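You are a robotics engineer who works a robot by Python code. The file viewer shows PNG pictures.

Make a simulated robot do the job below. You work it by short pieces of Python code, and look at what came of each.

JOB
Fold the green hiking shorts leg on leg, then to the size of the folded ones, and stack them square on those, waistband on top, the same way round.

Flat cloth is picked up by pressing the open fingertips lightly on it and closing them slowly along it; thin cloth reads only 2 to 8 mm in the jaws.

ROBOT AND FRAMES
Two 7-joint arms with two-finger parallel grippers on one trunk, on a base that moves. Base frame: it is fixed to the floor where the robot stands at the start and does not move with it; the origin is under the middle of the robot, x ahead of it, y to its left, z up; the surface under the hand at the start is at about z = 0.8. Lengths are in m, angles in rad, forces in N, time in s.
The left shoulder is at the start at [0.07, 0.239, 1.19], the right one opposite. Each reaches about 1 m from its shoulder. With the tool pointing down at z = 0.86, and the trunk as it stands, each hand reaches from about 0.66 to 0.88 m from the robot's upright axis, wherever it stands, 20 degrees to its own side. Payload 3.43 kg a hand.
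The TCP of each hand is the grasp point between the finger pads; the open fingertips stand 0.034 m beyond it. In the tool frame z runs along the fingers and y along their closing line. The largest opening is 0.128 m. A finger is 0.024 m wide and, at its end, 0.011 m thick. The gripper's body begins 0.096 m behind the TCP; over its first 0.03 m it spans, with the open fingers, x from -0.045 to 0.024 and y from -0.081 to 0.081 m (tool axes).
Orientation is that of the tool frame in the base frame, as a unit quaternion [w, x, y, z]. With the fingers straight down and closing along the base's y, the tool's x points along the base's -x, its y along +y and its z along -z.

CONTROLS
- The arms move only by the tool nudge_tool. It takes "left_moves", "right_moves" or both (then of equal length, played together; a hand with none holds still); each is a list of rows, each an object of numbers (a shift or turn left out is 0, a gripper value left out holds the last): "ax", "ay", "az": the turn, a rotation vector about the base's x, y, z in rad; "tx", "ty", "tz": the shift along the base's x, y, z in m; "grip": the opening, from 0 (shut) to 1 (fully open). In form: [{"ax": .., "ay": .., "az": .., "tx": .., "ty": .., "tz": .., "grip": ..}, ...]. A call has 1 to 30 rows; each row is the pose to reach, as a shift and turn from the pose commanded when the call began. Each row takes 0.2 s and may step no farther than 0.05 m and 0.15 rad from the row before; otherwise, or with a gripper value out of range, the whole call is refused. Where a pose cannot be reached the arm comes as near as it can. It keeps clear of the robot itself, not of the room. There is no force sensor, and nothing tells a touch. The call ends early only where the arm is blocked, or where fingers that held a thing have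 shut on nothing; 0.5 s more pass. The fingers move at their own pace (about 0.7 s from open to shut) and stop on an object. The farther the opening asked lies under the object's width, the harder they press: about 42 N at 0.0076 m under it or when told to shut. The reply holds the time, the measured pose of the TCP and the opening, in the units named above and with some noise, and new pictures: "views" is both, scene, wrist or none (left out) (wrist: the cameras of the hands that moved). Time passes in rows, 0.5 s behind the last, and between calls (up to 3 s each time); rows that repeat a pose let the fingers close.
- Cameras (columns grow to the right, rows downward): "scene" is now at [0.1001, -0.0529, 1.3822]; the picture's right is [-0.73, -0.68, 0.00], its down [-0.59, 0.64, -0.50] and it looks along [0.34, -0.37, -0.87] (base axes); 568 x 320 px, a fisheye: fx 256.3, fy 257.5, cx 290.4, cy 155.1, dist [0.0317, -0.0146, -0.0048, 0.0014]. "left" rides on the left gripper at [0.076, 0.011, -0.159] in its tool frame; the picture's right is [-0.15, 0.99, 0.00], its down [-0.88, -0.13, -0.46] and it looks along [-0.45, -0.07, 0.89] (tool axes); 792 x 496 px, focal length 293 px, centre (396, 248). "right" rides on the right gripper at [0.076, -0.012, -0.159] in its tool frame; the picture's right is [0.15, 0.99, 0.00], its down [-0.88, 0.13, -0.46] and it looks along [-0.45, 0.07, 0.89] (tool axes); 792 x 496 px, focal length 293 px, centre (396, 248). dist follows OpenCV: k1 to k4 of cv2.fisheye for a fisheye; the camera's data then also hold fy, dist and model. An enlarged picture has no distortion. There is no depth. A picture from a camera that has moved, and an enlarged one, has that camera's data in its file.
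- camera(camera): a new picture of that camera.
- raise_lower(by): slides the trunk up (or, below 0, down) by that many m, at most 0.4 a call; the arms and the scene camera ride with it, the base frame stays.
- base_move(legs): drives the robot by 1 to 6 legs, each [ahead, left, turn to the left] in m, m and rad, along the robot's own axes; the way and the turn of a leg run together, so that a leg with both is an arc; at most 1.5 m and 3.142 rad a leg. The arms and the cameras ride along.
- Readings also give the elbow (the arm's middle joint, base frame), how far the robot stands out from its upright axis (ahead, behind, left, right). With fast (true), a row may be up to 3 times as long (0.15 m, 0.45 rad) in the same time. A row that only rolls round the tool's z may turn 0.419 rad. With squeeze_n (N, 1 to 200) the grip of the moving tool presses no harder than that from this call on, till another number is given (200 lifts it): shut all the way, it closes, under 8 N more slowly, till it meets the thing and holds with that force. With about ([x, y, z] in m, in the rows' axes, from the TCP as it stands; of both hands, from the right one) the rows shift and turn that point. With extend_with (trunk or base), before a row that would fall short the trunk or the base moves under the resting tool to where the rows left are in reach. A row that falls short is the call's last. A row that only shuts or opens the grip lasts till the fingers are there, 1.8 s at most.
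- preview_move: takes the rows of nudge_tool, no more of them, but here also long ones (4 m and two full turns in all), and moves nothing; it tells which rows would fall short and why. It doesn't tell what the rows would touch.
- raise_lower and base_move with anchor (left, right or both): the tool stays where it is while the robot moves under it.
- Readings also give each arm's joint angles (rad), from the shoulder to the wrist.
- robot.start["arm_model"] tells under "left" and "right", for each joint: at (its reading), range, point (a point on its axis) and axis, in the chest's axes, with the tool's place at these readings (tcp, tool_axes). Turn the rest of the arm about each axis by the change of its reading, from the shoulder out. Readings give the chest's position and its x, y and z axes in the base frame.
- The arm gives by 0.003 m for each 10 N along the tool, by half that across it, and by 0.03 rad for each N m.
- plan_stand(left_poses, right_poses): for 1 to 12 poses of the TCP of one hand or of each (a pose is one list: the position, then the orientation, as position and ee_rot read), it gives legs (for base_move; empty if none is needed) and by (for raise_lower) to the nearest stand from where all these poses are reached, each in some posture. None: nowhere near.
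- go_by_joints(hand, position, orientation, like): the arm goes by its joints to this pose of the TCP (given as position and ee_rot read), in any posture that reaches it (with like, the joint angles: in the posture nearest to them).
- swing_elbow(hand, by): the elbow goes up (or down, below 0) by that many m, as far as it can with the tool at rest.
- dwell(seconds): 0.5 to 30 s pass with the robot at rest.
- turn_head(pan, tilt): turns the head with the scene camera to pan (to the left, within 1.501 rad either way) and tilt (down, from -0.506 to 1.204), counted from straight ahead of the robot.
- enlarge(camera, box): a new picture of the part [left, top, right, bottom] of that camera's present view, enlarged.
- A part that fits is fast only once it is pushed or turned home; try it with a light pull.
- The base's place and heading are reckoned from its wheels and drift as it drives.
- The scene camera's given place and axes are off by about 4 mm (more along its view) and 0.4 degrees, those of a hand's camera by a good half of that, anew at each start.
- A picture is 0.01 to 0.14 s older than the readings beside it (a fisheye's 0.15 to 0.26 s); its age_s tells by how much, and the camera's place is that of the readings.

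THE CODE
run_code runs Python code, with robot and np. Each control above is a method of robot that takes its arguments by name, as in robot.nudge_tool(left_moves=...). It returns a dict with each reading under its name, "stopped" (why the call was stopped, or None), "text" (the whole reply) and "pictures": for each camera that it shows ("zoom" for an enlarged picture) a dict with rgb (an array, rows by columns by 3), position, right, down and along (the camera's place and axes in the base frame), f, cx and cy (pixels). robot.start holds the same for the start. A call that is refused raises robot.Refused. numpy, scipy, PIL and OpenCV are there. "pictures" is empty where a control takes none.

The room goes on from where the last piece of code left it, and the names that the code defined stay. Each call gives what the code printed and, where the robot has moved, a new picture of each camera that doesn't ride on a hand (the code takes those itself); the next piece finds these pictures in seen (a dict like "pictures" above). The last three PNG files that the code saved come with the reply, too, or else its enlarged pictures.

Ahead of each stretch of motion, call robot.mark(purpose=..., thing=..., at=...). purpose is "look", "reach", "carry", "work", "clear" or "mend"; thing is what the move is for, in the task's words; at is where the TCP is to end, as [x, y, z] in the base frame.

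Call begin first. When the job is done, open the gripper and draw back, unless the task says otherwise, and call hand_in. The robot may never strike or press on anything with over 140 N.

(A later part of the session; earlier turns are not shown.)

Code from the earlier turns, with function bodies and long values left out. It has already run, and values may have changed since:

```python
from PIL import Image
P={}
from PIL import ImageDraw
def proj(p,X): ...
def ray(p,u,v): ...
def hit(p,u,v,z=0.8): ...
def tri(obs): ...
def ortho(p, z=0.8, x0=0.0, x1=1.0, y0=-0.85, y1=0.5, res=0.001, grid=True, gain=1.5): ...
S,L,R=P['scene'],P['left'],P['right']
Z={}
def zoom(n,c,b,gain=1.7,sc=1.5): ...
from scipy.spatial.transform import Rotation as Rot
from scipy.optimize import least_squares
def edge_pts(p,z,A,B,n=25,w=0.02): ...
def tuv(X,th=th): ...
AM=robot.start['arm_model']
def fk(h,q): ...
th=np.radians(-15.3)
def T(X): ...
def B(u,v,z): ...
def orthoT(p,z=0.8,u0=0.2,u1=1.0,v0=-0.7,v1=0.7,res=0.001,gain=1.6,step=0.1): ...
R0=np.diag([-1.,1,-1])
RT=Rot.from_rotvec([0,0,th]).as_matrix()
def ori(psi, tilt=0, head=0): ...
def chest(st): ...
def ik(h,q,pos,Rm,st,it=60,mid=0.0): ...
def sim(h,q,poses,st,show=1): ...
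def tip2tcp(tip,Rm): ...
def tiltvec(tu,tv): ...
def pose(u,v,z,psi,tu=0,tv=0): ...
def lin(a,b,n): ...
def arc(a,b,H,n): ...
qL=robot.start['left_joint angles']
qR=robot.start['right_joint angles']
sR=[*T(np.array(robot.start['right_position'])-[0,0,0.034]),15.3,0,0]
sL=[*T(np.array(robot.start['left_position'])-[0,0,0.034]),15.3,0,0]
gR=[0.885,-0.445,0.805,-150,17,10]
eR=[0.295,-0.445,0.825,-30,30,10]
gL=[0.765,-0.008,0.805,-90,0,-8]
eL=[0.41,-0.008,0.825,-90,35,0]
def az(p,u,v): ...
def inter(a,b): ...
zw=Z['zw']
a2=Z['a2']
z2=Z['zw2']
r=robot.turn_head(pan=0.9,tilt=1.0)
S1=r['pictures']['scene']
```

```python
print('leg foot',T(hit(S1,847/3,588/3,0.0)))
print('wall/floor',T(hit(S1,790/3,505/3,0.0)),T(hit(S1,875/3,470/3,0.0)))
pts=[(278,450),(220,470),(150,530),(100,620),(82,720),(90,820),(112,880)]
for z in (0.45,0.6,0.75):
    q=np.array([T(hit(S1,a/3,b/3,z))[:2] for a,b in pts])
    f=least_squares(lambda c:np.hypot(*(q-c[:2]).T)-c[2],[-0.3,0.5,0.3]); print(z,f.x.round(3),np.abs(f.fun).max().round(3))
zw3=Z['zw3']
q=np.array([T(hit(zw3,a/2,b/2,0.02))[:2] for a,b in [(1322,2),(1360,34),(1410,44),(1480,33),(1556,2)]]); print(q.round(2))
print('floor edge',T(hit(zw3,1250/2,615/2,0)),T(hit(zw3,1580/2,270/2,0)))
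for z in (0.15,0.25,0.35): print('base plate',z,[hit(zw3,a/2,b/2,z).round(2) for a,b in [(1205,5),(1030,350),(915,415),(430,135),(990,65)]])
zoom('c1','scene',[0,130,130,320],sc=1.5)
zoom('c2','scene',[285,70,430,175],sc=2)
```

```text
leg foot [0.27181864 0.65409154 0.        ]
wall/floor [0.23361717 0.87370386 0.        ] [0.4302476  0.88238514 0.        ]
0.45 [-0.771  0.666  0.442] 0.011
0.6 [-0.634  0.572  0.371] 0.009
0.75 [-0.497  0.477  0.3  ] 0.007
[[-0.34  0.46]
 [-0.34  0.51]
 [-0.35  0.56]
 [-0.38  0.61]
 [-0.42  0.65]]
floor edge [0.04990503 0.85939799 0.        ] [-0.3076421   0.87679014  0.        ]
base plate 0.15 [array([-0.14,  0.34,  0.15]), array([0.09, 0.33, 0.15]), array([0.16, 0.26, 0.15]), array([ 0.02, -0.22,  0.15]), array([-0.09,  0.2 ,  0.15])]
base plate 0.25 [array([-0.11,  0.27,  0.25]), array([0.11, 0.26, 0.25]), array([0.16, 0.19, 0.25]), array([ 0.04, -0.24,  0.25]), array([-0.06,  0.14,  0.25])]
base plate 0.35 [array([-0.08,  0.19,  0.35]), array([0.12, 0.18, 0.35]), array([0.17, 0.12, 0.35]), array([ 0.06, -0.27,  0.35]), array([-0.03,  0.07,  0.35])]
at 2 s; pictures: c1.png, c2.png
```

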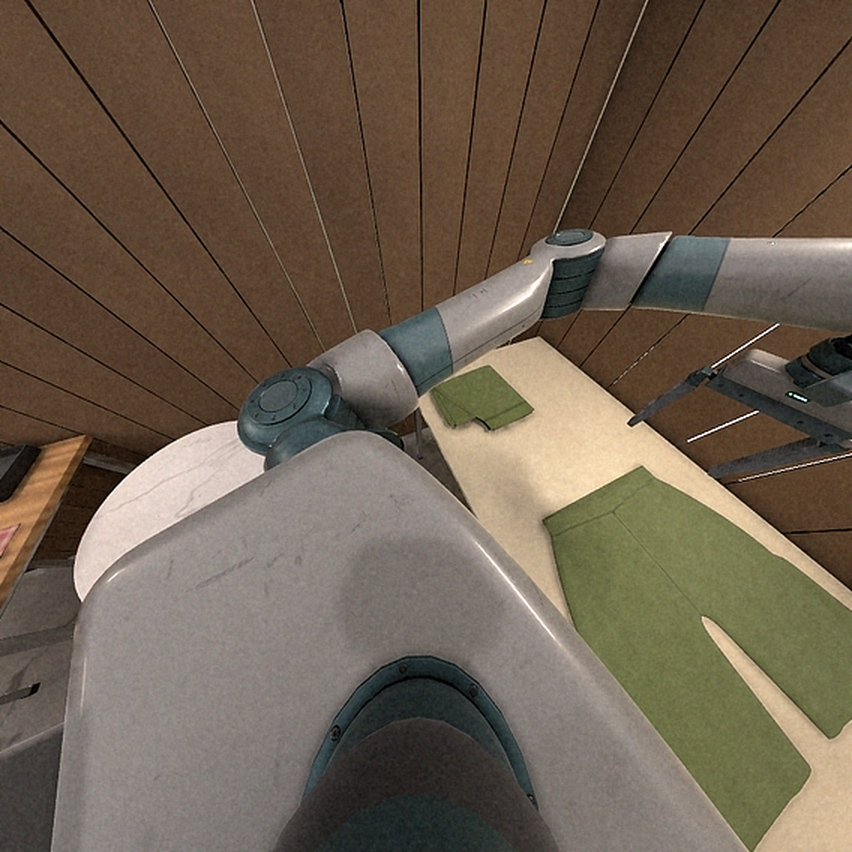

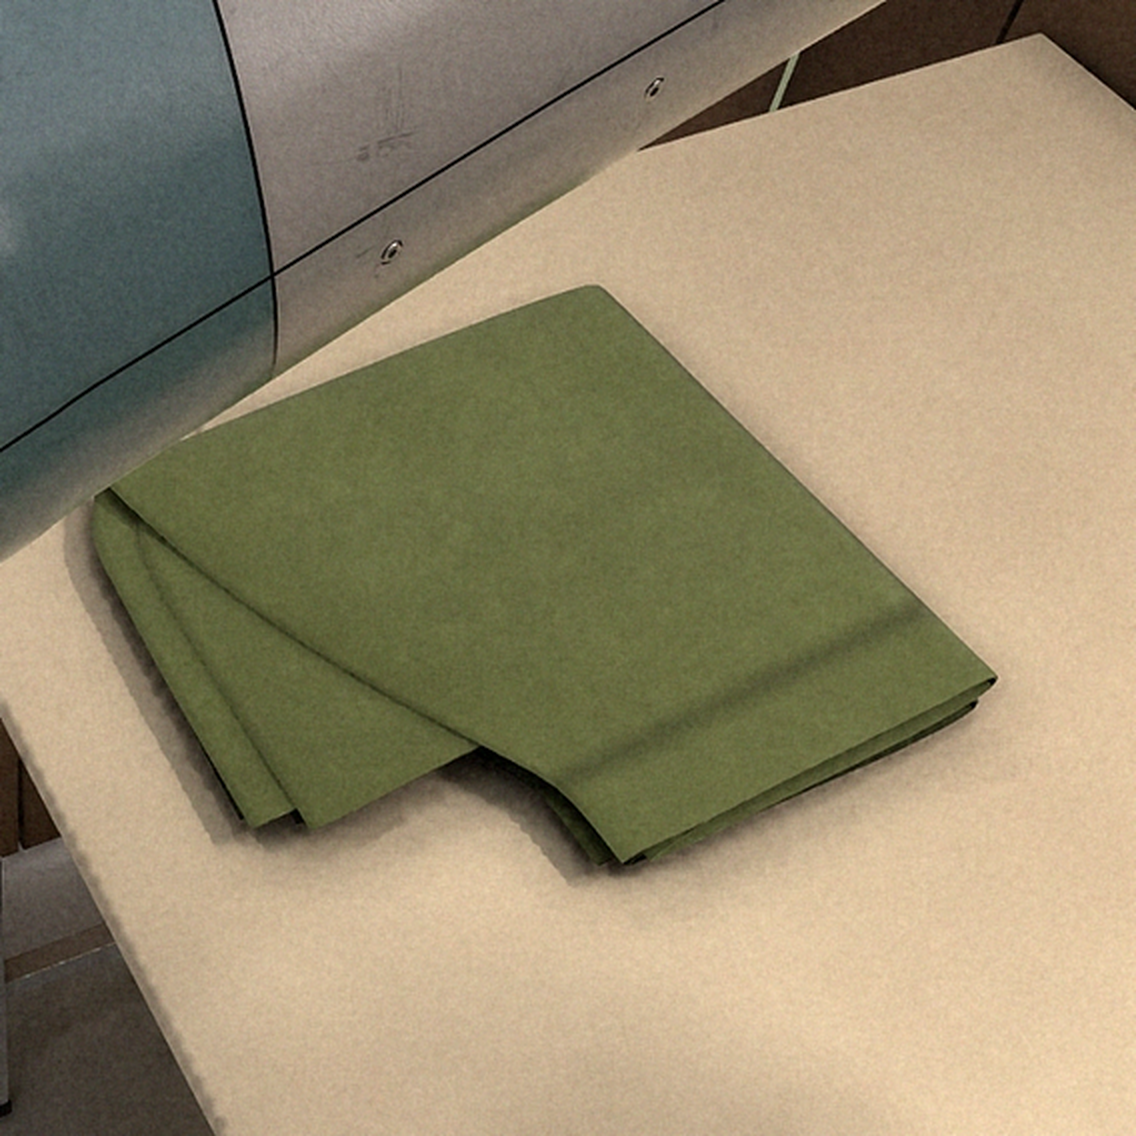

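```python
stA=(0.111,0.065,np.radians(-10),0.0)
def ride(st,pos):
    return np.array([st[0],st[1],0])+Rot.from_rotvec([0,0,st[2]]).apply(pos)
sR=[*T(ride(stA,np.array(robot.start['right_position'])-[0,0,0.034])),5.3,0,0]; sL=[*T(ride(stA,np.array(robot.start['left_position'])-[0,0,0.034])),5.3,0,0]
gR=[0.885,-0.44,0.805,-145,14,10]; eR=[0.30,-0.43,0.825,-40,32,12]
gL=[0.765,-0.006,0.805,-90,0,-4]; eL=[0.42,-0.006,0.825,-90,28,-10]
o=sim('right',qR,[pose(*x) for x in lin(sR,gR,16)+arc(gR,eR,0.26,16)],stA,2)
o=sim('left',qL,[pose(*x) for x in lin(sL,gL,16)+arc(gL,eL,0.16,16)],stA,4)
```

```text
0 tcp [ 0.466 -0.351  1.066] err 0.000 q [ 0.74  1.74 -0.46  2.34 -1.28  1.67 -2.29] elb [ 0.2  -0.56  1.25] wr [ 0.46 -0.35  1.3 ]
2 tcp [ 0.521 -0.363  1.036] err 0.000 q [ 0.68  1.62 -0.46  2.21 -1.41  1.67 -2.03] elb [ 0.24 -0.57  1.21] wr [ 0.51 -0.37  1.27]
4 tcp [ 0.576 -0.376  1.005] err 0.000 q [ 0.67  1.49 -0.46  2.07 -1.53  1.69 -1.78] elb [ 0.27 -0.56  1.17] wr [ 0.56 -0.39  1.24]
6 tcp [ 0.63  -0.389  0.975] err 0.000 q [ 0.69  1.36 -0.48  1.91 -1.65  1.69 -1.55] elb [ 0.31 -0.55  1.13] wr [ 0.61 -0.41  1.21]
8 tcp [ 0.685 -0.401  0.944] err 0.000 q [ 0.72  1.24 -0.51  1.73 -1.75  1.68 -1.34] elb [ 0.34 -0.53  1.09] wr [ 0.65 -0.42  1.18]
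10 tcp [ 0.74  -0.414  0.914] err 0.000 q [ 0.77  1.12 -0.52  1.52 -1.85  1.65 -1.14] elb [ 0.38 -0.5   1.06] wr [ 0.7  -0.44  1.14]
12 tcp [ 0.795 -0.427  0.883] err 0.000 q [ 0.84  0.99 -0.53  1.28 -1.94  1.6  -0.97] elb [ 0.42 -0.47  1.05] wr [ 0.75 -0.46  1.11]
14 tcp [ 0.849 -0.44   0.853] err 0.000 q [ 0.95  0.86 -0.53  0.96 -2.03  1.52 -0.83] elb [ 0.46 -0.43  1.04] wr [ 0.8  -0.48  1.08]
16 tcp [ 0.871 -0.446  0.889] err 0.000 q [ 1.04  0.84 -0.53  0.88 -2.04  1.54 -0.83] elb [ 0.48 -0.42  1.06] wr [ 0.81 -0.49  1.11]
18 tcp [ 0.826 -0.445  0.985] err 0.000 q [ 1.02  0.98 -0.48  1.2  -1.94  1.68 -0.89] elb [ 0.44 -0.47  1.08] wr [ 0.76 -0.49  1.21]
20 tcp [ 0.744 -0.444  1.059] err 0.000 q [ 0.92  1.18 -0.37  1.53 -1.76  1.75 -0.94] elb [ 0.37 -0.52  1.11] wr [ 0.66 -0.49  1.28]
22 tcp [ 0.637 -0.442  1.1  ] err 0.000 q [ 0.48  1.7  -0.25  1.84 -1.34  1.34 -1.08] elb [ 0.23 -0.56  1.25] wr [ 0.55 -0.49  1.31]
24 tcp [ 0.522 -0.44   1.102] err 0.000 q [ 0.84  2.08 -0.81  2.12 -1.14  1.02 -1.43] elb [ 0.09 -0.53  1.33] wr [ 0.43 -0.48  1.31]
26 tcp [ 0.415 -0.439  1.065] err 0.000 q [ 1.1   2.33 -1.17  2.32 -1.14  0.91 -1.82] elb [-0.02 -0.49  1.32] wr [ 0.31 -0.48  1.27]
28 tcp [ 0.333 -0.437  0.995] err 0.000 q [ 1.3   2.51 -1.54  2.41 -1.25  0.84 -2.24] elb [-0.11 -0.45  1.28] wr [ 0.22 -0.48  1.2 ]
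30 tcp [ 0.288 -0.437  0.903] err 0.000 q [ 1.32  2.55 -1.92  2.38 -1.37  0.59 -2.68] elb [-0.12 -0.43  1.26] wr [ 0.17 -0.48  1.1 ]
31 tcp [ 0.282 -0.437  0.853] err 0.000 q [ 1.41  2.53 -2.09  2.33 -1.46  0.53 -2.83] elb [-0.13 -0.44  1.23] wr [ 0.16 -0.48  1.05]
0 tcp [0.686 0.033 1.061] err 0.000 q [ 1.68  0.   -1.43  1.37  1.65 -1.73  1.28] elb [0.56 0.34 1.24] wr [0.69 0.03 1.3 ]
4 tcp [0.707 0.023 1.002] err 0.000 q [ 1.6  -0.02 -1.47  1.31  1.58 -1.65  0.81] elb [0.57 0.33 1.2 ] wr [0.71 0.03 1.24]
8 tcp [0.728 0.013 0.943] err 0.000 q [ 1.52 -0.06 -1.52  1.21  1.52 -1.57  0.33] elb [0.57 0.32 1.17] wr [0.73 0.02 1.18]
12 tcp [0.749 0.004 0.883] err 0.000 q [ 1.44 -0.11 -1.56  1.06  1.48 -1.48 -0.18] elb [0.56 0.3  1.14] wr [0.75 0.02 1.12]
16 tcp [ 0.761 -0.003  0.871] err 0.000 q [ 1.43 -0.12 -1.58  1.03  1.46 -1.43 -0.51] elb [0.56 0.29 1.13] wr [0.75 0.01 1.11]
20 tcp [ 0.683 -0.003  0.978] err 0.000 q [ 1.58  0.01 -1.52  1.53  1.44 -1.5  -0.14] elb [0.57 0.35 1.19] wr [0.65 0.02 1.21]
24 tcp [ 0.55  -0.002  1.006] err 0.000 q [ 1.64  0.03 -1.51  2.02  1.35 -1.56  0.33] elb [0.57 0.36 1.22] wr [0.49 0.03 1.23]
28 tcp [ 0.436 -0.001  0.941] err 0.000 q [ 1.57 -0.13 -1.68  2.34  1.1  -1.67  0.8 ] elb [0.56 0.29 1.19] wr [0.35 0.03 1.16]
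31 tcp [ 0.404 -0.     0.855] err 0.000 q [ 1.43 -0.23 -1.96  2.36  0.8  -1.73  0.98] elb [0.55 0.25 1.12] wr [0.29 0.04 1.06]
at 2 s; pictures: none, as the robot has not moved
```

```python
def show(r):
    print('stopped',r['stopped'])
    for h in ('left','right'):
        if h+'_position' in r:
            Rm=q2R(r[h+'_ee_rot']); p=np.array(r[h+'_position'])
            print(h,'tcp',T(p).round(4),'tip',T(p+0.034*Rm[:,2]).round(4),'open',r[h+'_opening'],'elb',T(np.array(r[h+'_elbow'])).round(2),'q',r[h+'_joint angles'])
    print('t',r.get('time'),r.get('robot x, y, heading'),r.get('chest position'),r.get('stands out'))
def q2R(q): return Rot.from_quat([q[1],q[2],q[3],q[0]]).as_matrix()
robot.mark(purpose='reach',thing='green hiking shorts',at=list(ride(stA,robot.start['left_position'])))
r=robot.base_move(legs=[[0.105,0.074,-0.175]]); show(r); print(r['text'][:300])
robot.mark(purpose='look',thing='green hiking shorts',at=r['left_position'])
r=robot.turn_head(pan=-0.35,tilt=1.05); last=r
S2=r['pictures']['scene']; show(r)
orthoT(S2,z=0.807).save('S2_o.png')
```

```text
stopped None
left tcp [0.6828 0.032  1.0753] tip [0.6826 0.032  1.0413] open 0.128 elb [0.57 0.35 1.25] q [1.705, 0.014, -1.415, 1.401, 1.679, -1.745, 1.414]
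right tcp [ 0.4386 -0.3455  1.0807] tip [ 0.4385 -0.3455  1.0467] open 0.128 elb [ 0.18 -0.56  1.27] q [0.792, 1.792, -0.447, 2.4, -1.203, 1.689, -2.421]
t 3.9 [0.1107, 0.0665, -0.182] [0.1169, 0.0615, 1.1894] [0.63, 0.3, 0.3, 0.74]
time: 3.9
left_position: [0.667, -0.1493, 1.0753]
left_ee_rot: [-0.003, 0.088, 0.996, 0.0]
left_opening: 0.128
left_joint angles: [1.705, 0.014, -1.415, 1.401, 1.679, -1.745, 1.414]
left_elbow: [0.637, 0.185, 1.252]
right_position: [0.3319, -0.449, 1.0807]
right_ee_rot: [-0.001, 0.091, 0.996, 0.001]
stopped None
left tcp [0.6817 0.0312 1.076 ] tip [0.6816 0.0312 1.042 ] open 0.128 elb [0.57 0.35 1.25] q [1.705, 0.014, -1.415, 1.403, 1.679, -1.745, 1.412]
right tcp [ 0.4374 -0.3463  1.0808] tip [ 0.4373 -0.3462  1.0468] open 0.128 elb [ 0.18 -0.56  1.27] q [0.792, 1.792, -0.447, 2.402, -1.203, 1.689, -2.421]
t 5.7 [0.1107, 0.0666, -0.182] [0.1156, 0.0611, 1.1894] [0.63, 0.3, 0.3, 0.74]
at 6 s; pictures: scene, S2_o.png
```

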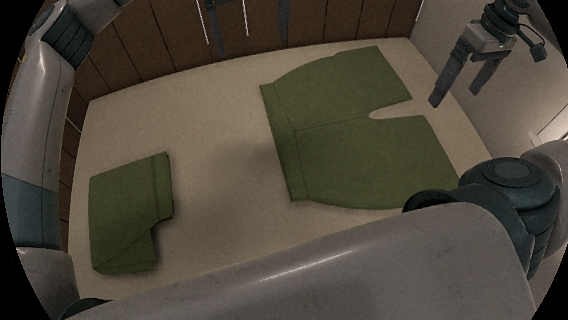

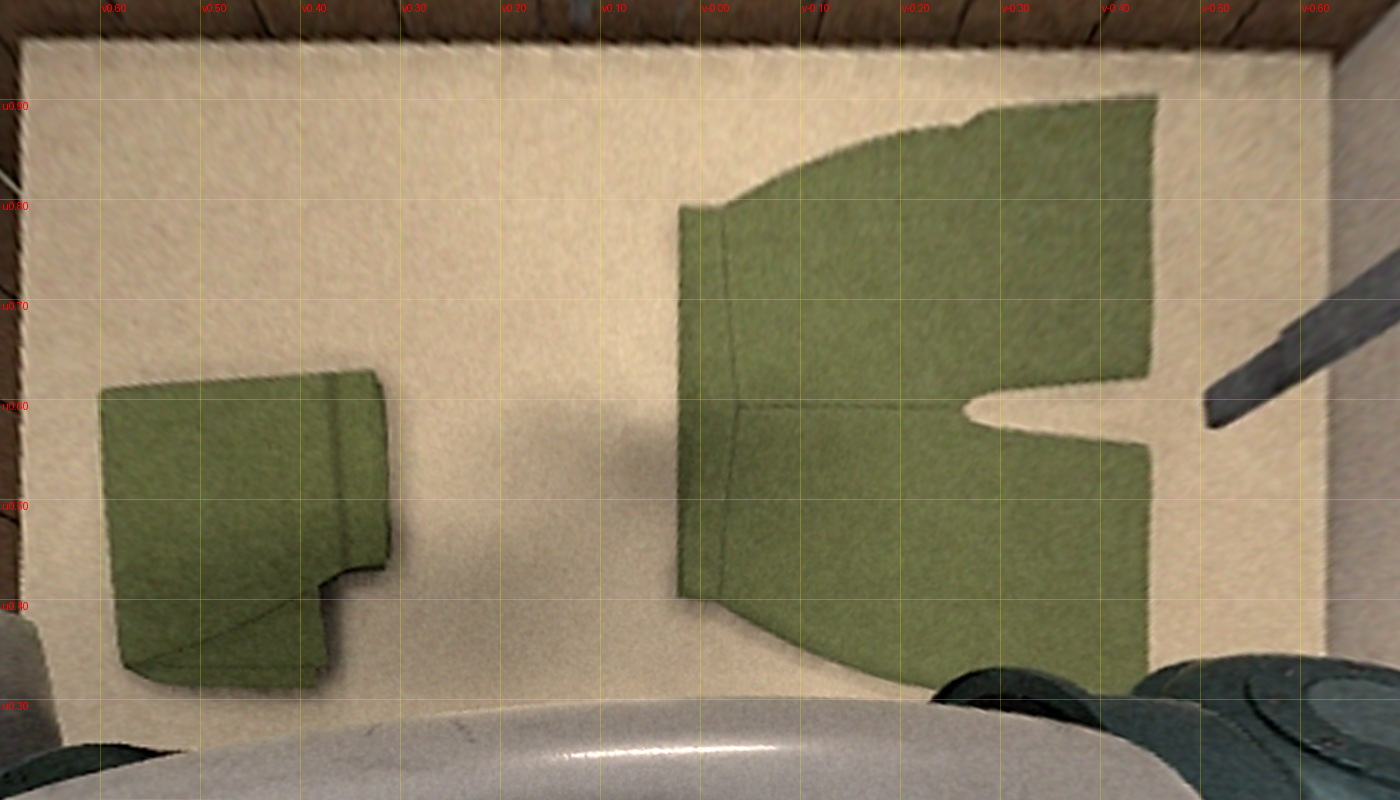

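```python
def cams(tag,which=('left','right')):
    out={}
    for c in which:
        rr=robot.camera(camera=c); out[c]=rr['pictures'][c]; P[tag+c]=out[c]
    return out
w=cams('A')
orthoT(w['left'],z=0.81).save('L_o.png');orthoT(w['right'],z=0.807).save('R_o.png')
CMD={}
def sync(r,hands=('left','right')):
    for h in hands: CMD[h]=(np.array(r[h+'_position']),q2R(r[h+'_ee_rot']))
def mkrows(h,poses,grips=None):
    p0,Rc=CMD[h]; rows=[]
    for i,(p,Rm) in enumerate(poses):
        a=Rot.from_matrix(Rm@Rc.T).as_rotvec(); t=p-p0
        row=dict(ax=a[0],ay=a[1],az=a[2],tx=t[0],ty=t[1],tz=t[2])
        if grips is not None and grips[i] is not None: row['grip']=float(np.clip(grips[i]/0.128,0,1))
        rows.append({k:float(v) for k,v in row.items()})
    return rows
def steps(rows):
    A=np.array([[0]*6]+[[r[k] for k in('tx','ty','tz','ax','ay','az')] for r in rows]); d=np.diff(A,axis=0)
    return np.linalg.norm(d[:,:3],axis=1).max().round(3),np.linalg.norm(d[:,3:],axis=1).max().round(3)
def args(Lp,Rp,Lg=None,Rg=None):
    a={}
    if Lp is not None: a['left_moves']=mkrows('left',[pose(*x) for x in Lp],Lg)
    if Rp is not None: a['right_moves']=mkrows('right',[pose(*x) for x in Rp],Rg)
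    return a
def prev(Lp,Rp):
    a=args(Lp,Rp); print({k:(len(v),steps(v)) for k,v in a.items()}); print(robot.preview_move(**a)['text'])
CUR={}
def go(Lp,Rp,Lg=None,Rg=None,**kw):
    global last
    a=args(Lp,Rp,Lg,Rg); r=robot.nudge_tool(**a,**kw); last=r
    for h,pp in (('left',Lp),('right',Rp)):
        if pp is not None: CMD[h]=pose(*pp[-1]); CUR[h]=np.array(pp[-1],float)
    show(r)
    for h in CMD:
        if h+'_position' in r: print(h,'meas-cmd mm',(T(np.array(r[h+'_position'])-CMD[h][0])*1000).round(1),'rot',np.round(T(Rot.from_matrix(q2R(r[h+'_ee_rot'])@CMD[h][1].T).as_rotvec()),3))
    return r
def ease(n,k=2):
    w=np.ones(n)
    for i in range(k): w[i]=min(w[i],(i+1)/(k+1)); w[n-1-i]=min(w[n-1-i],(i+1)/(k+1))
    return np.cumsum(w)/w.sum()
def elin(a,b,n,k=2):
    a=np.array(a,float);b=np.array(b,float); return [a+(b-a)*t for t in ease(n,k)]
sync(last)
for h in CMD: CUR[h]=np.r_[T(CMD[h][0]+0.034*CMD[h][1][:,2]),5,0,0]
preL=[0.773,-0.004,0.875,-90,0,-4]; preR=[0.865,-0.425,0.875,-145,14,10]
prev(elin(CUR['left'],preL,21),elin(CUR['right'],preR,21))
prev([x for x in lin(CUR['left'],gL,8)+arc(gL,eL,0.16,16)],[x for x in lin(CUR['right'],gR,8)+arc(gR,eR,0.26,16)])
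```

```text
{'left_moves': (21, (np.float64(0.01), np.float64(0.087))), 'right_moves': (21, (np.float64(0.024), np.float64(0.14)))}
every row is in reach
{'left_moves': (24, (np.float64(0.035), np.float64(0.209))), 'right_moves': (24, (np.float64(0.064), np.float64(0.332)))}
every row is in reach
at 6 s; pictures: scene, L_o.png, R_o.png
```

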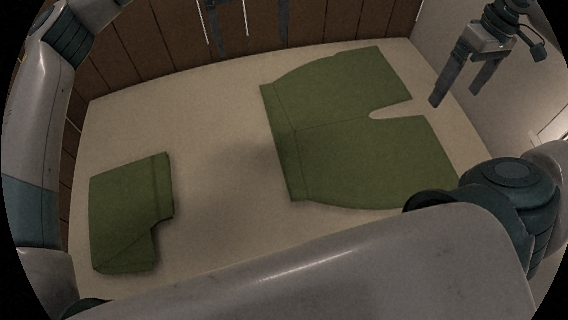

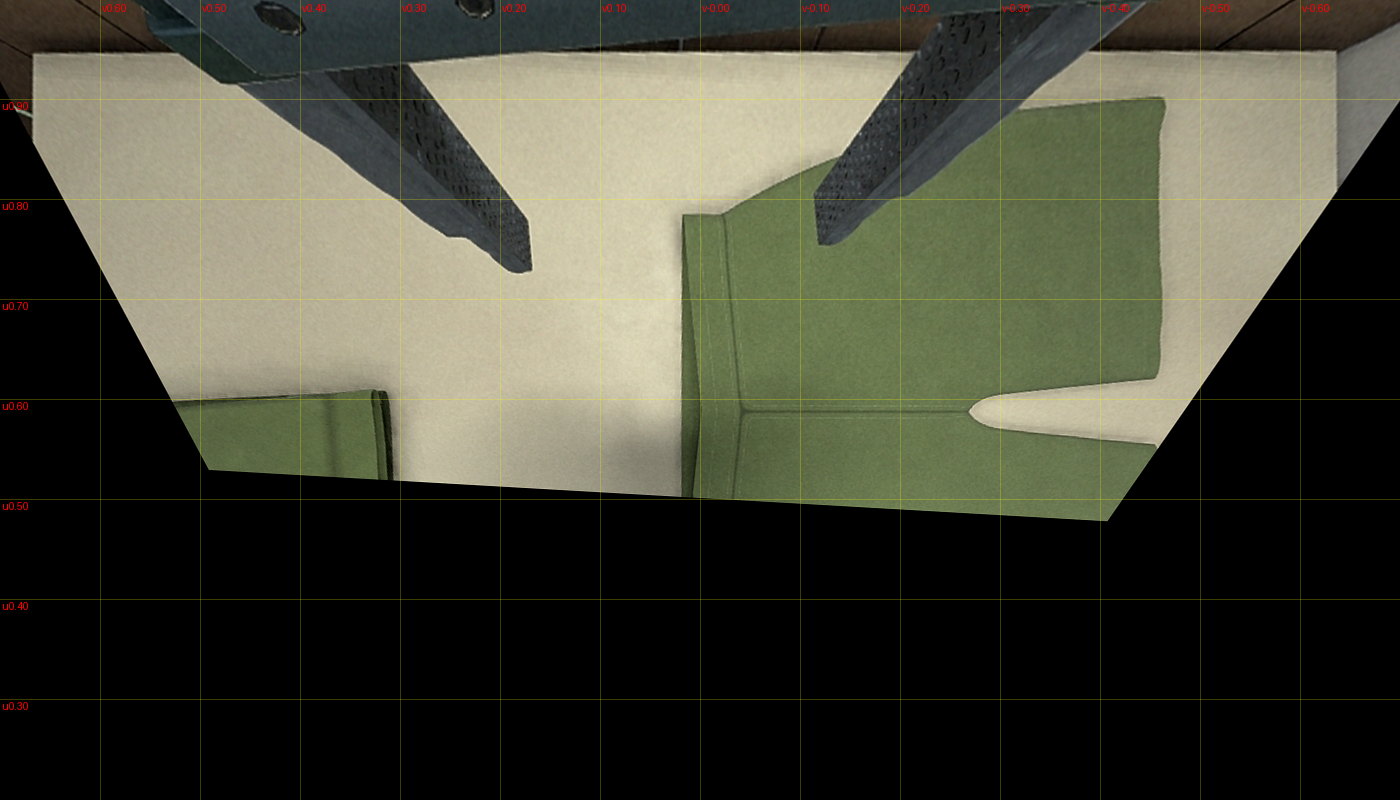

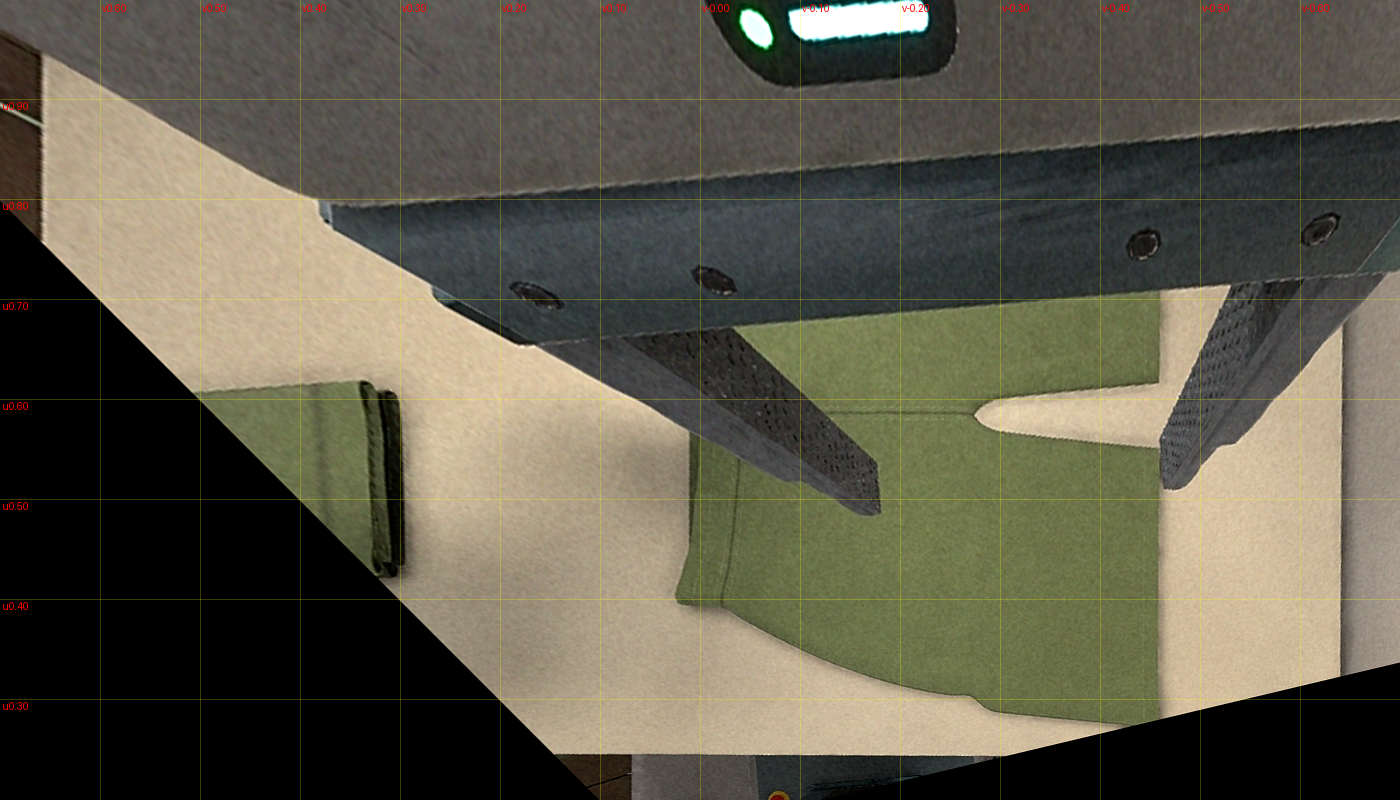

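```python
preL=[0.768,0.000,0.86,-90,0,-4]; preR=[0.874,-0.447,0.86,-145,14,10]
robot.mark(purpose='reach',thing='green hiking shorts, far waist and hem corners',at=list(pose(*preR)[0]))
n=21; g=list(np.linspace(0.128,0.06,n))
r=go(elin(CUR['left'],preL,n),elin(CUR['right'],preR,n),g,g,views='wrist')
for c in ('left','right'):
    P['B'+c]=r['pictures'][c]; Image.fromarray(np.clip(r['pictures'][c]['rgb']*1.6,0,255).astype(np.uint8)).resize((1584,992),Image.LANCZOS).save(c+'.png')
```

```text
stopped None
left tcp [0.7668 0.0037 0.8946] tip [0.7667 0.0013 0.8607] open 0.0598 elb [0.57 0.3  1.14] q [1.454, -0.098, -1.527, 1.037, 1.478, -1.494, -0.524]
right tcp [ 0.8648 -0.4519  0.8933] tip [ 0.8729 -0.4461  0.8608] open 0.06 elb [ 0.48 -0.43  1.07] q [1.042, 0.853, -0.541, 0.918, -2.032, 1.574, -0.7]
t 11.3 [0.1107, 0.0666, -0.182] [0.1175, 0.0606, 1.1895] [0.76, 0.3, 0.3, 0.7]
left meas-cmd mm [-1.2  1.3  0.7] rot [-0.001  0.003 -0.   ]
right meas-cmd mm [-1.   0.9  0.8] rot [-0.001  0.002  0.004]
at 11 s; pictures: scene, left.png, right.png
```

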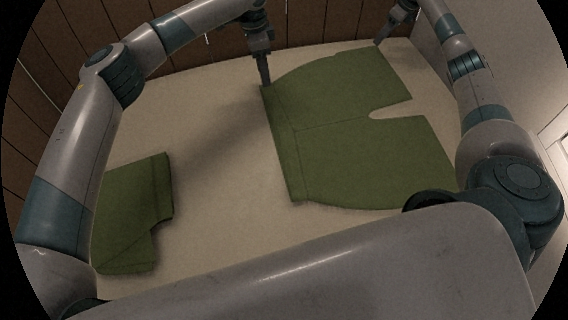

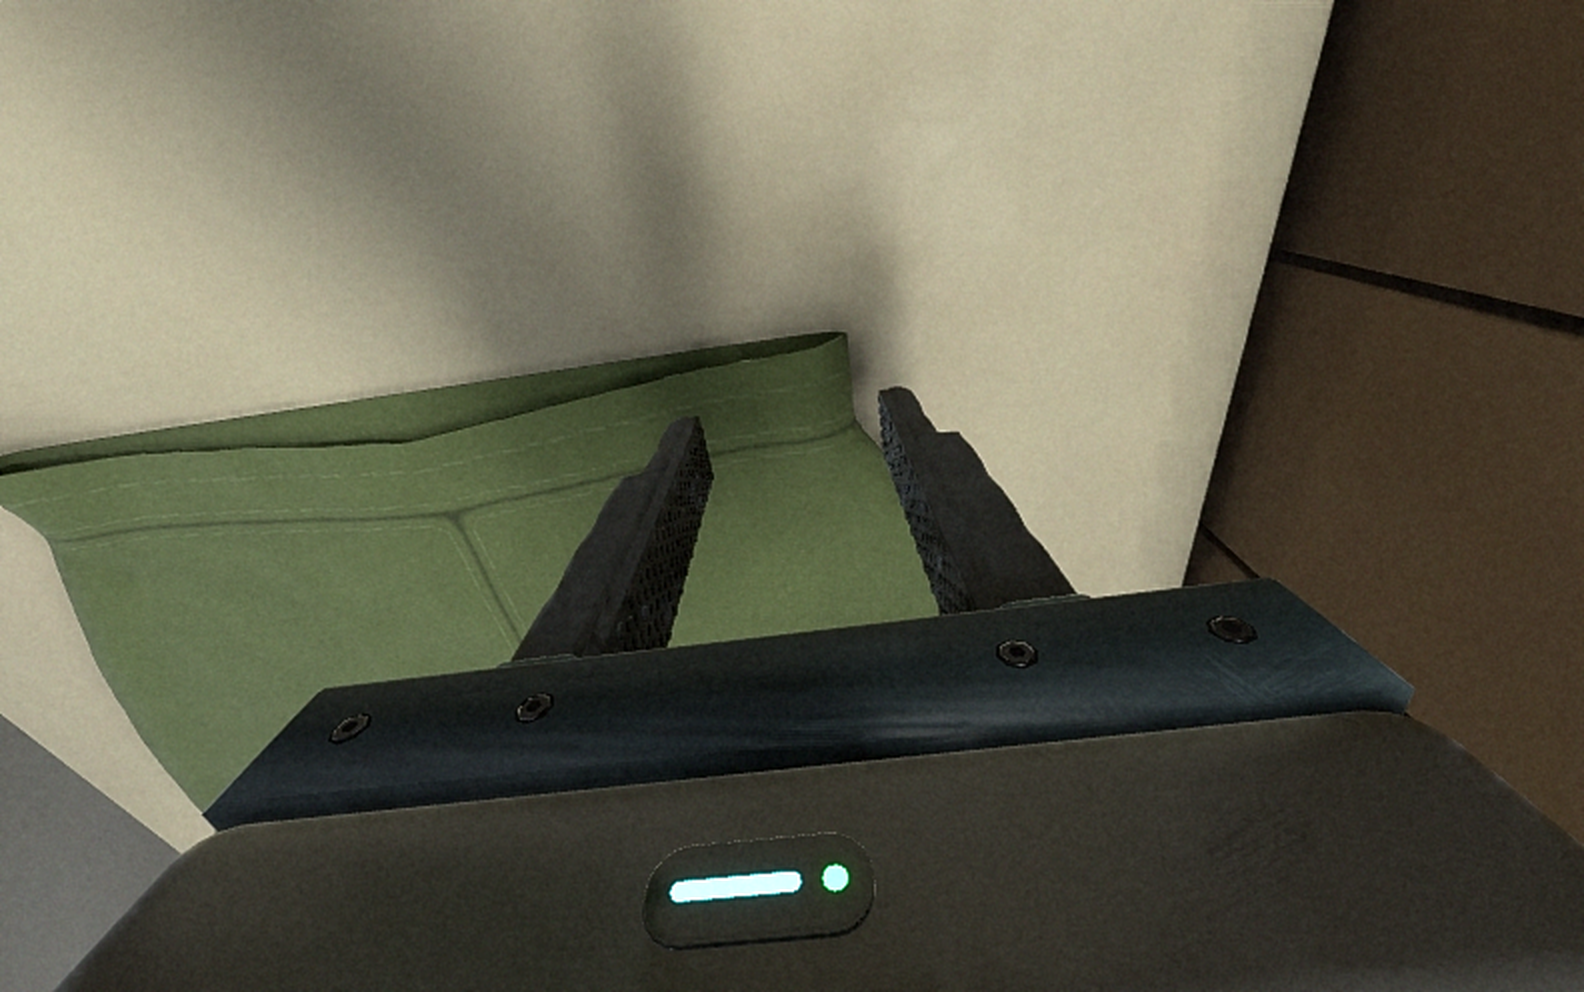

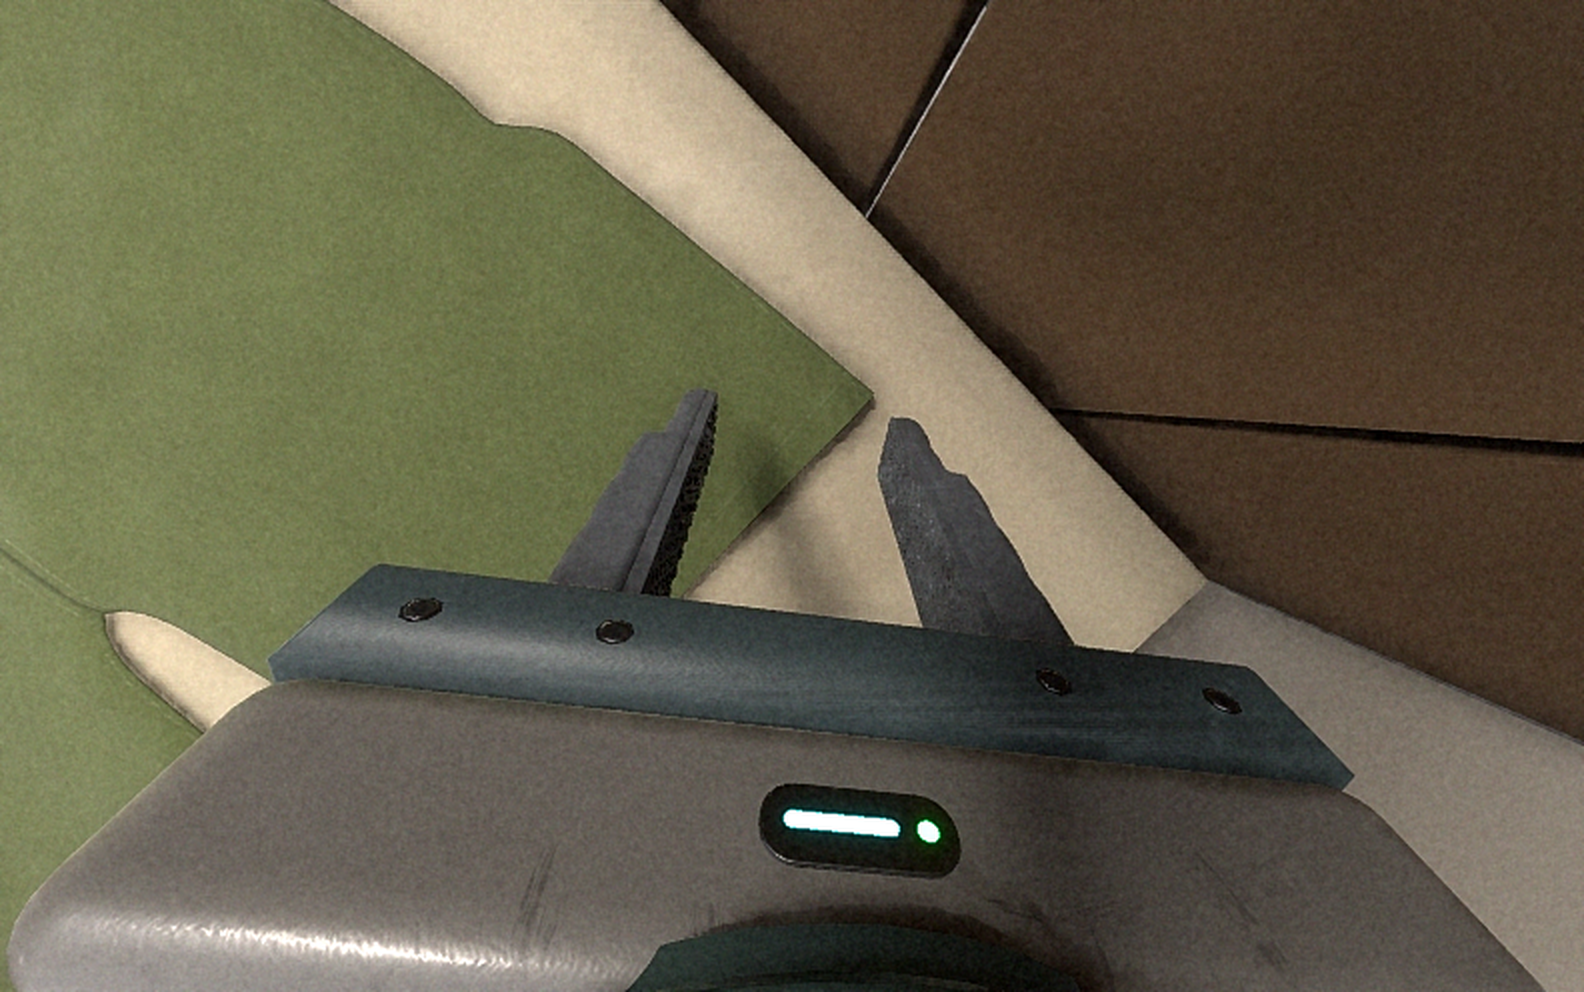

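```python
BL,BR=P['Bleft'],P['Bright']
def tips(p,Rm,w):
    return [np.array([p+Rm@np.array([sx*0.012,sy*(w/2+t),0.034]) for sx,t in ((1,0),(-1,0),(-1,0.011),(1,0.011),(1,0))]) for sy in(1,-1)]
def overlay(pic,items,name,box=None,sc=2,gain=1.6):
    im=Image.fromarray(np.clip(pic['rgb']*gain,0,255).astype(np.uint8)); im=im.resize((int(im.width*sc),int(im.height*sc)),Image.LANCZOS); d=ImageDraw.Draw(im)
    for X,col in items:
        uv=(proj(pic,X)+0.0)*sc; d.line([tuple(a) for a in uv],fill=col,width=1)
    if box: im=im.crop([b*sc for b in box])
    im.save(name)
print('waist far',T(tri([(BL,846/2,334/2),(Z['a1'],790/2,812/2)])[0]),'seamT',T(tri([(BL,455/2,517/2),(Z['a2'],1497/2,176/2)])[0]))
print('hem corner',T(tri([(BR,873/2,394/2),(Z['a2'],414/2,860/2)])[0]),T(hit(BR,873/2,394/2,0.812)))
print('crotch',T(tri([(BR,106/2,612/2),(R,408,270)])[0]))
for nm,p,A,Bq in [('far BL',BL,(0.95,0.08),(0.95,0.0)),('far AL',P['Aleft'],(0.95,0.4),(0.95,0.32)),('far AL',P['Aleft'],(0.95,0.2),(0.95,-0.15)),('far BR',BR,(0.95,-0.33),(0.95,-0.55))]:
    e=T(np.c_[edge_pts(p,0.8,B(*A,0)[:2],B(*Bq,0)[:2],w=0.015),np.zeros(25)]); print(nm,np.median(e[:,0]).round(4),T(p['position']).round(3))
gL=[0.765,-0.004,0.801,-90,0,-4]; gR=[0.886,-0.436,0.804,-145,14,10]
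for h,pic,g in (('left',BL,gL),('right',BR,gR)):
    it=[(t,(255,0,0)) for t in tips(np.array(last[h+'_position']),q2R(last[h+'_ee_rot']),0.06)]+[(t,(255,255,0)) for t in tips(*pose(*g),0.06)]
    overlay(pic,it,h+'.png',box=[280,130,520,300],sc=5)
```

```text
waist far [0.79386443 0.01800667 0.79665791] seamT [ 0.58977204 -0.04402624  0.79915993]
hem corner [ 0.9087274  -0.46509981  0.80743108] [ 0.91096258 -0.4623892   0.812     ]
crotch [ 0.59136827 -0.27058868  0.79191095]
far BL 0.9622 [0.779 0.092 1.047]
far AL 0.9386 [0.605 0.037 1.235]
far AL 0.9566 [0.605 0.037 1.235]
far BR 0.9629 [ 0.88  -0.428  1.068]
at 11 s; pictures: left.png, right.png
```

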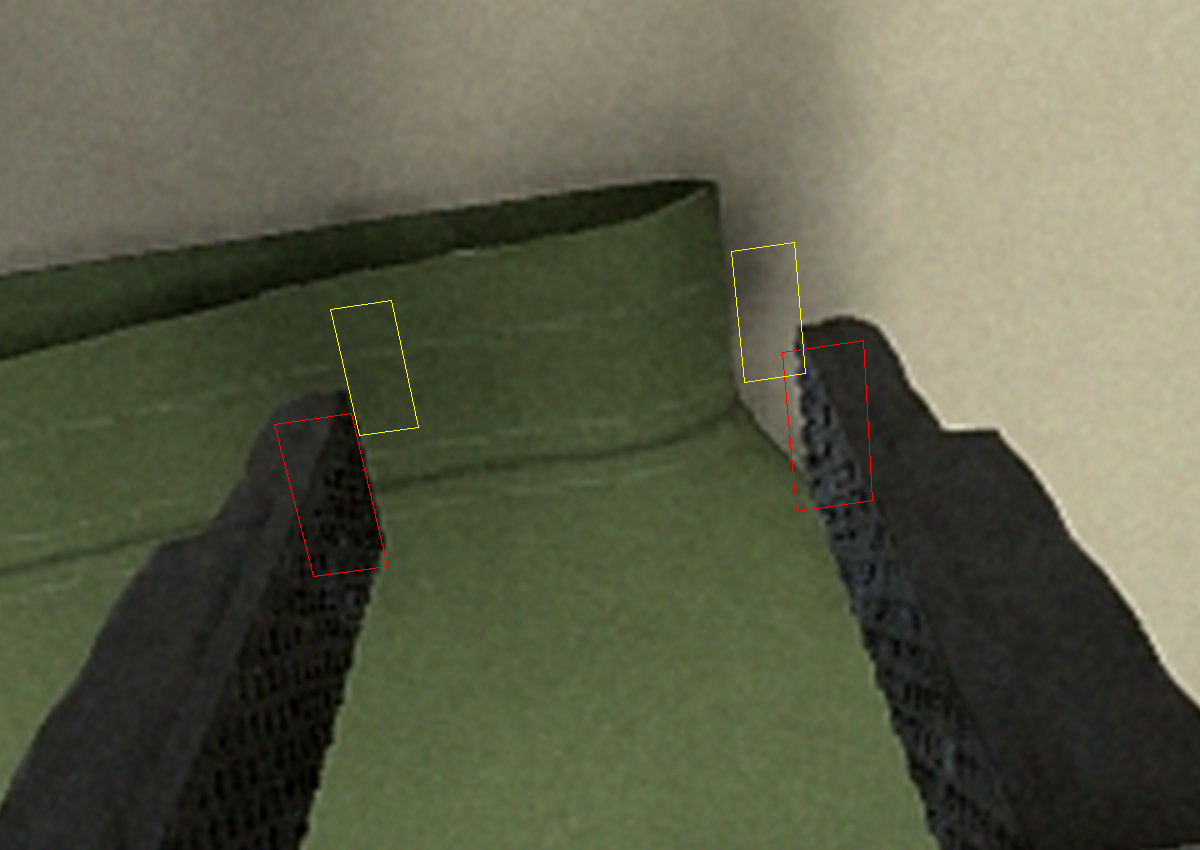

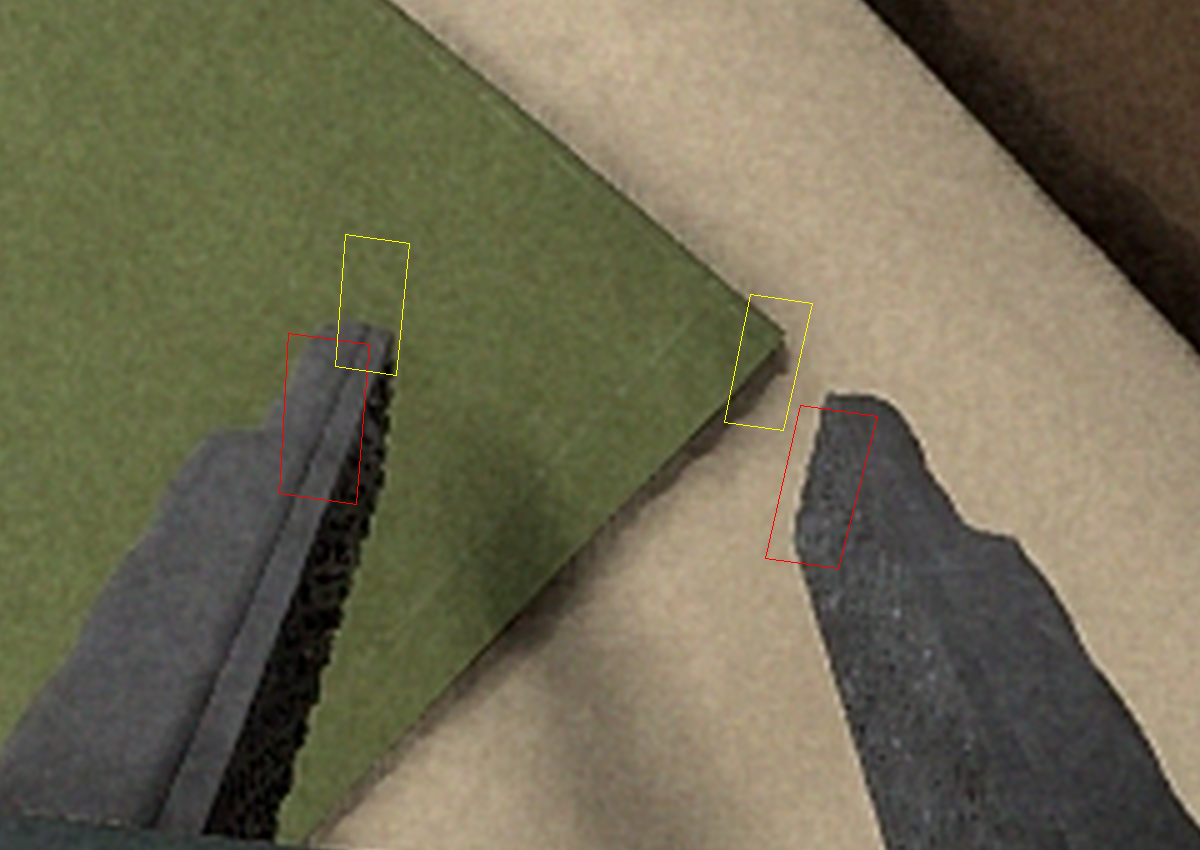

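```python
def adj(p,m,dr=None):
    # m: mount error (3 pos in cam axes, 3 rot in cam axes); dr: base drift (x,y,yaw)
    A=np.c_[p['right'],p['down'],p['along']]; q=dict(p)
    pos=p['position']+A@m[:3]; A=A@Rot.from_rotvec(m[3:]).as_matrix()
    if dr is not None:
        Rz=Rot.from_rotvec([0,0,dr[2]]).as_matrix(); pos=Rz@pos+[dr[0],dr[1],0]; A=Rz@A
    q['position']=pos;q['right'],q['down'],q['along']=A.T; return q
AL,AR=P['Aleft'],P['Aright']
def viaT(p,u,v,z): return proj(p,B(u,v,z))
# obs: name -> list of (cam, old stand?, pic, u, v)
obs={
'wf':[('L',1,Z['a1'],395,406),('S',1,Z['a3'],143,103),('L',0,BL,423,167),('L',0,AL,*viaT(AL,0.786,0.0175,0.81))],
'bs':[('L',1,Z['a1'],265,392.5),('S',1,Z['a3'],196,82.5),('L',0,BL,280+740/5,130+398/5),('L',0,AL,*viaT(AL,0.786,-0.022,0.81))],
'T':[('L',1,Z['a2'],748.5,88),('S',1,Z['a3'],316.5,247.5),('L',0,BL,227.5,258.5),('L',0,AL,*viaT(AL,0.588,-0.0425,0.81))],
'cr':[('L',1,Z['a2'],368,38.5),('S',1,Z['zw'],97.5,468),('R',1,Z['b1'],918/1.5,609/1.5),('R',0,BR,53,306),('L',0,AL,*viaT(AL,0.588,-0.268,0.81)),('R',0,AR,*viaT(AR,0.5865,-0.2735,0.807))],
'hi':[('L',1,Z['a2'],60,56.5),('S',1,Z['zw'],238,376),('R',1,Z['b1'],674/1.5,559/1.5),('R',0,AR,*viaT(AR,0.618,-0.459,0.807))],
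'ho':[('L',1,Z['a2'],207,430),('S',1,Z['zw'],102,229.5),('R',0,BR,280+783/5,130+333/5)],
'wn':[('R',1,Z['zw3'],462,466),('S',1,Z['a3'],345,507.5),('R',0,AR,*viaT(AR,0.399,0.024,0.807))],
'tc':[('S',1,Z['zw'],208.5,168.5),('R',0,BR,1207/2,579/2),('L',0,AL,*viaT(AL,0.949,-0.637,0.81)),('L',1,Z['a2'],2,452)],
'rw':[('L',1,Z['zl'],312,443),('S',1,Z['zs3'],413,102.5),('S',1,Z['c2'],498,339)],
'rn':[('L',1,Z['zl2'],448,105),('S',1,Z['zs3'],485,341),('R',1,Z['zr'],581,120),('S',1,Z['c2'],311,431)],
'rf':[('L',1,Z['zl'],722,458),('S',1,Z['zs2'],208,32),('R',1,Z['zr'],668,454),('S',1,Z['c2'],297,143)],
}
names=list(obs); X0=np.array([tri([o[2:] for o in obs[k]])[0] for k in names])
def tool(h,x,y): return np.array(last[h+'_position'])+q2R(last[h+'_ee_rot'])@np.array([x,y,0.034])
fing=[('L',BL,tool('left',-0.012,0.03),280+818/5,130+487/5),('L',BL,tool('left',-0.012,-0.03),280+387/5,130+545/5),
      ('L',BL,tool('left',0.012,0.03),280+798/5,130+328/5),('L',BL,tool('left',0.012,-0.03),280+355/5,130+392/5),
      ('R',BR,tool('right',0.012,0.03),280+826/5,130+394/5),('R',BR,tool('right',-0.012,0.03),280+794/5,130+538/5),('R',BR,tool('right',0.012,-0.03),280+394/5,130+330/5)]
def unpack(x): return {'L':x[:6],'R':x[6:12],'S':x[12:18]},x[18:21],x[21:].reshape(-1,3)
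def res(x):
    M,dr,X=unpack(x); e=[]
    for k,Xi in zip(names,X):
        for c,old,p,u,v in obs[k]:
            e+=list((proj(adj(p,M[c],dr if old else None),Xi)-[u,v])/p['f']/0.003)
    for c,p,Xi,u,v in fing: e+=list((proj(adj(p,M[c]),Xi)-[u,v])/p['f']/0.003)
    for c,s in (('L',0.55),('R',0.55),('S',1)): e+=list(M[c]/np.array([.003,.003,.005,.005,.005,.005])/s)
    e+=list(dr/[.004,.004,.006]); return np.array(e)
f=least_squares(res,np.r_[np.zeros(21),X0.ravel()],loss='soft_l1'); M,dr,X=unpack(f.x)
cov=np.linalg.inv(f.jac.T@f.jac); sd=np.sqrt(np.diag(cov))[21:].reshape(-1,3)
print({k:v.round(4) for k,v in M.items()},dr.round(4),np.sqrt(np.mean(f.fun**2)))
for k,Xi,s in zip(names,X,sd): print(k,T(Xi).round(4),s.round(4))
```

```text
{'L': array([-0.0018,  0.0024,  0.0054, -0.0009,  0.003 ,  0.0016]), 'R': array([-0.0035,  0.0018,  0.0003, -0.0006,  0.0007, -0.0036]), 'S': array([ 0.0001,  0.0015, -0.0059, -0.001 ,  0.0033, -0.0054])} [-0.0004 -0.0004  0.0002] 0.6292058977489308
wf [0.7913 0.0174 0.8051] [0.0008 0.0009 0.0025]
bs [ 0.7923 -0.0226  0.8023] [0.0009 0.0011 0.0026]
T [ 0.5931 -0.044   0.8021] [0.001  0.0007 0.0018]
cr [ 0.5933 -0.2742  0.7978] [0.0008 0.0008 0.0015]
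hi [ 0.6273 -0.4629  0.7982] [0.0011 0.0016 0.0022]
ho [ 0.9079 -0.4619  0.8062] [0.0009 0.0011 0.0025]
wn [0.3993 0.0191 0.8081] [0.0025 0.0041 0.005 ]
tc [ 0.9597 -0.6486  0.7971] [0.0011 0.0035 0.0036]
rw [0.614  0.3209 0.8156] [0.0031 0.002  0.0039]
rn [0.4239 0.3069 0.8155] [0.002  0.0016 0.0024]
rf [0.589  0.5843 0.8214] [0.0033 0.0033 0.0032]
at 11 s; pictures: none, as the robot has not moved
```

```python
gL=[0.769,-0.005,0.7945,-90,0,-3]; gR=[0.890,-0.441,0.7975,-145,13,9]
robot.mark(purpose='reach',thing='green hiking shorts, far waist and hem corners',at=list(pose(*gR)[0]))
ts=[0.25,0.55,0.8,0.93,1.0]
mix=lambda a,b,ts:[np.array(a,float)+(np.array(b,float)-np.array(a,float))*t for t in ts]
r=go(mix(CUR['left'],gL,ts),mix(CUR['right'],gR,ts),[0.055]*5,None,views='wrist')
def wr(r,tag,sc=2,box=None):
    for c in ('left','right'):
        if c in r['pictures']:
            P[tag+c]=r['pictures'][c]; overlay(r['pictures'][c],[],c+'.png',box=box,sc=sc)
wr(r,'C',sc=3,box=[200,80,600,330])
```

```text
stopped None
left tcp [ 0.7675 -0.0014  0.8363] tip [ 0.7672 -0.0033  0.8024] open 0.0547 elb [0.56 0.28 1.11] q [1.377, -0.147, -1.569, 0.93, 1.433, -1.436, -0.576]
right tcp [ 0.8802 -0.446   0.8382] tip [ 0.8877 -0.4404  0.8055] open 0.0598 elb [ 0.5  -0.4   1.06] q [1.059, 0.77, -0.588, 0.724, -2.063, 1.468, -0.792]
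t 12.7 [0.1107, 0.0666, -0.182] [0.1149, 0.0624, 1.1901] [0.78, 0.3, 0.31, 0.69]
left meas-cmd mm [-1.5  1.8  7.8] rot [-0.003  0.007 -0.001]
right meas-cmd mm [-2.2  0.3  8. ] rot [0.007 0.002 0.006]
at 13 s; pictures: scene, left.png, right.png
```

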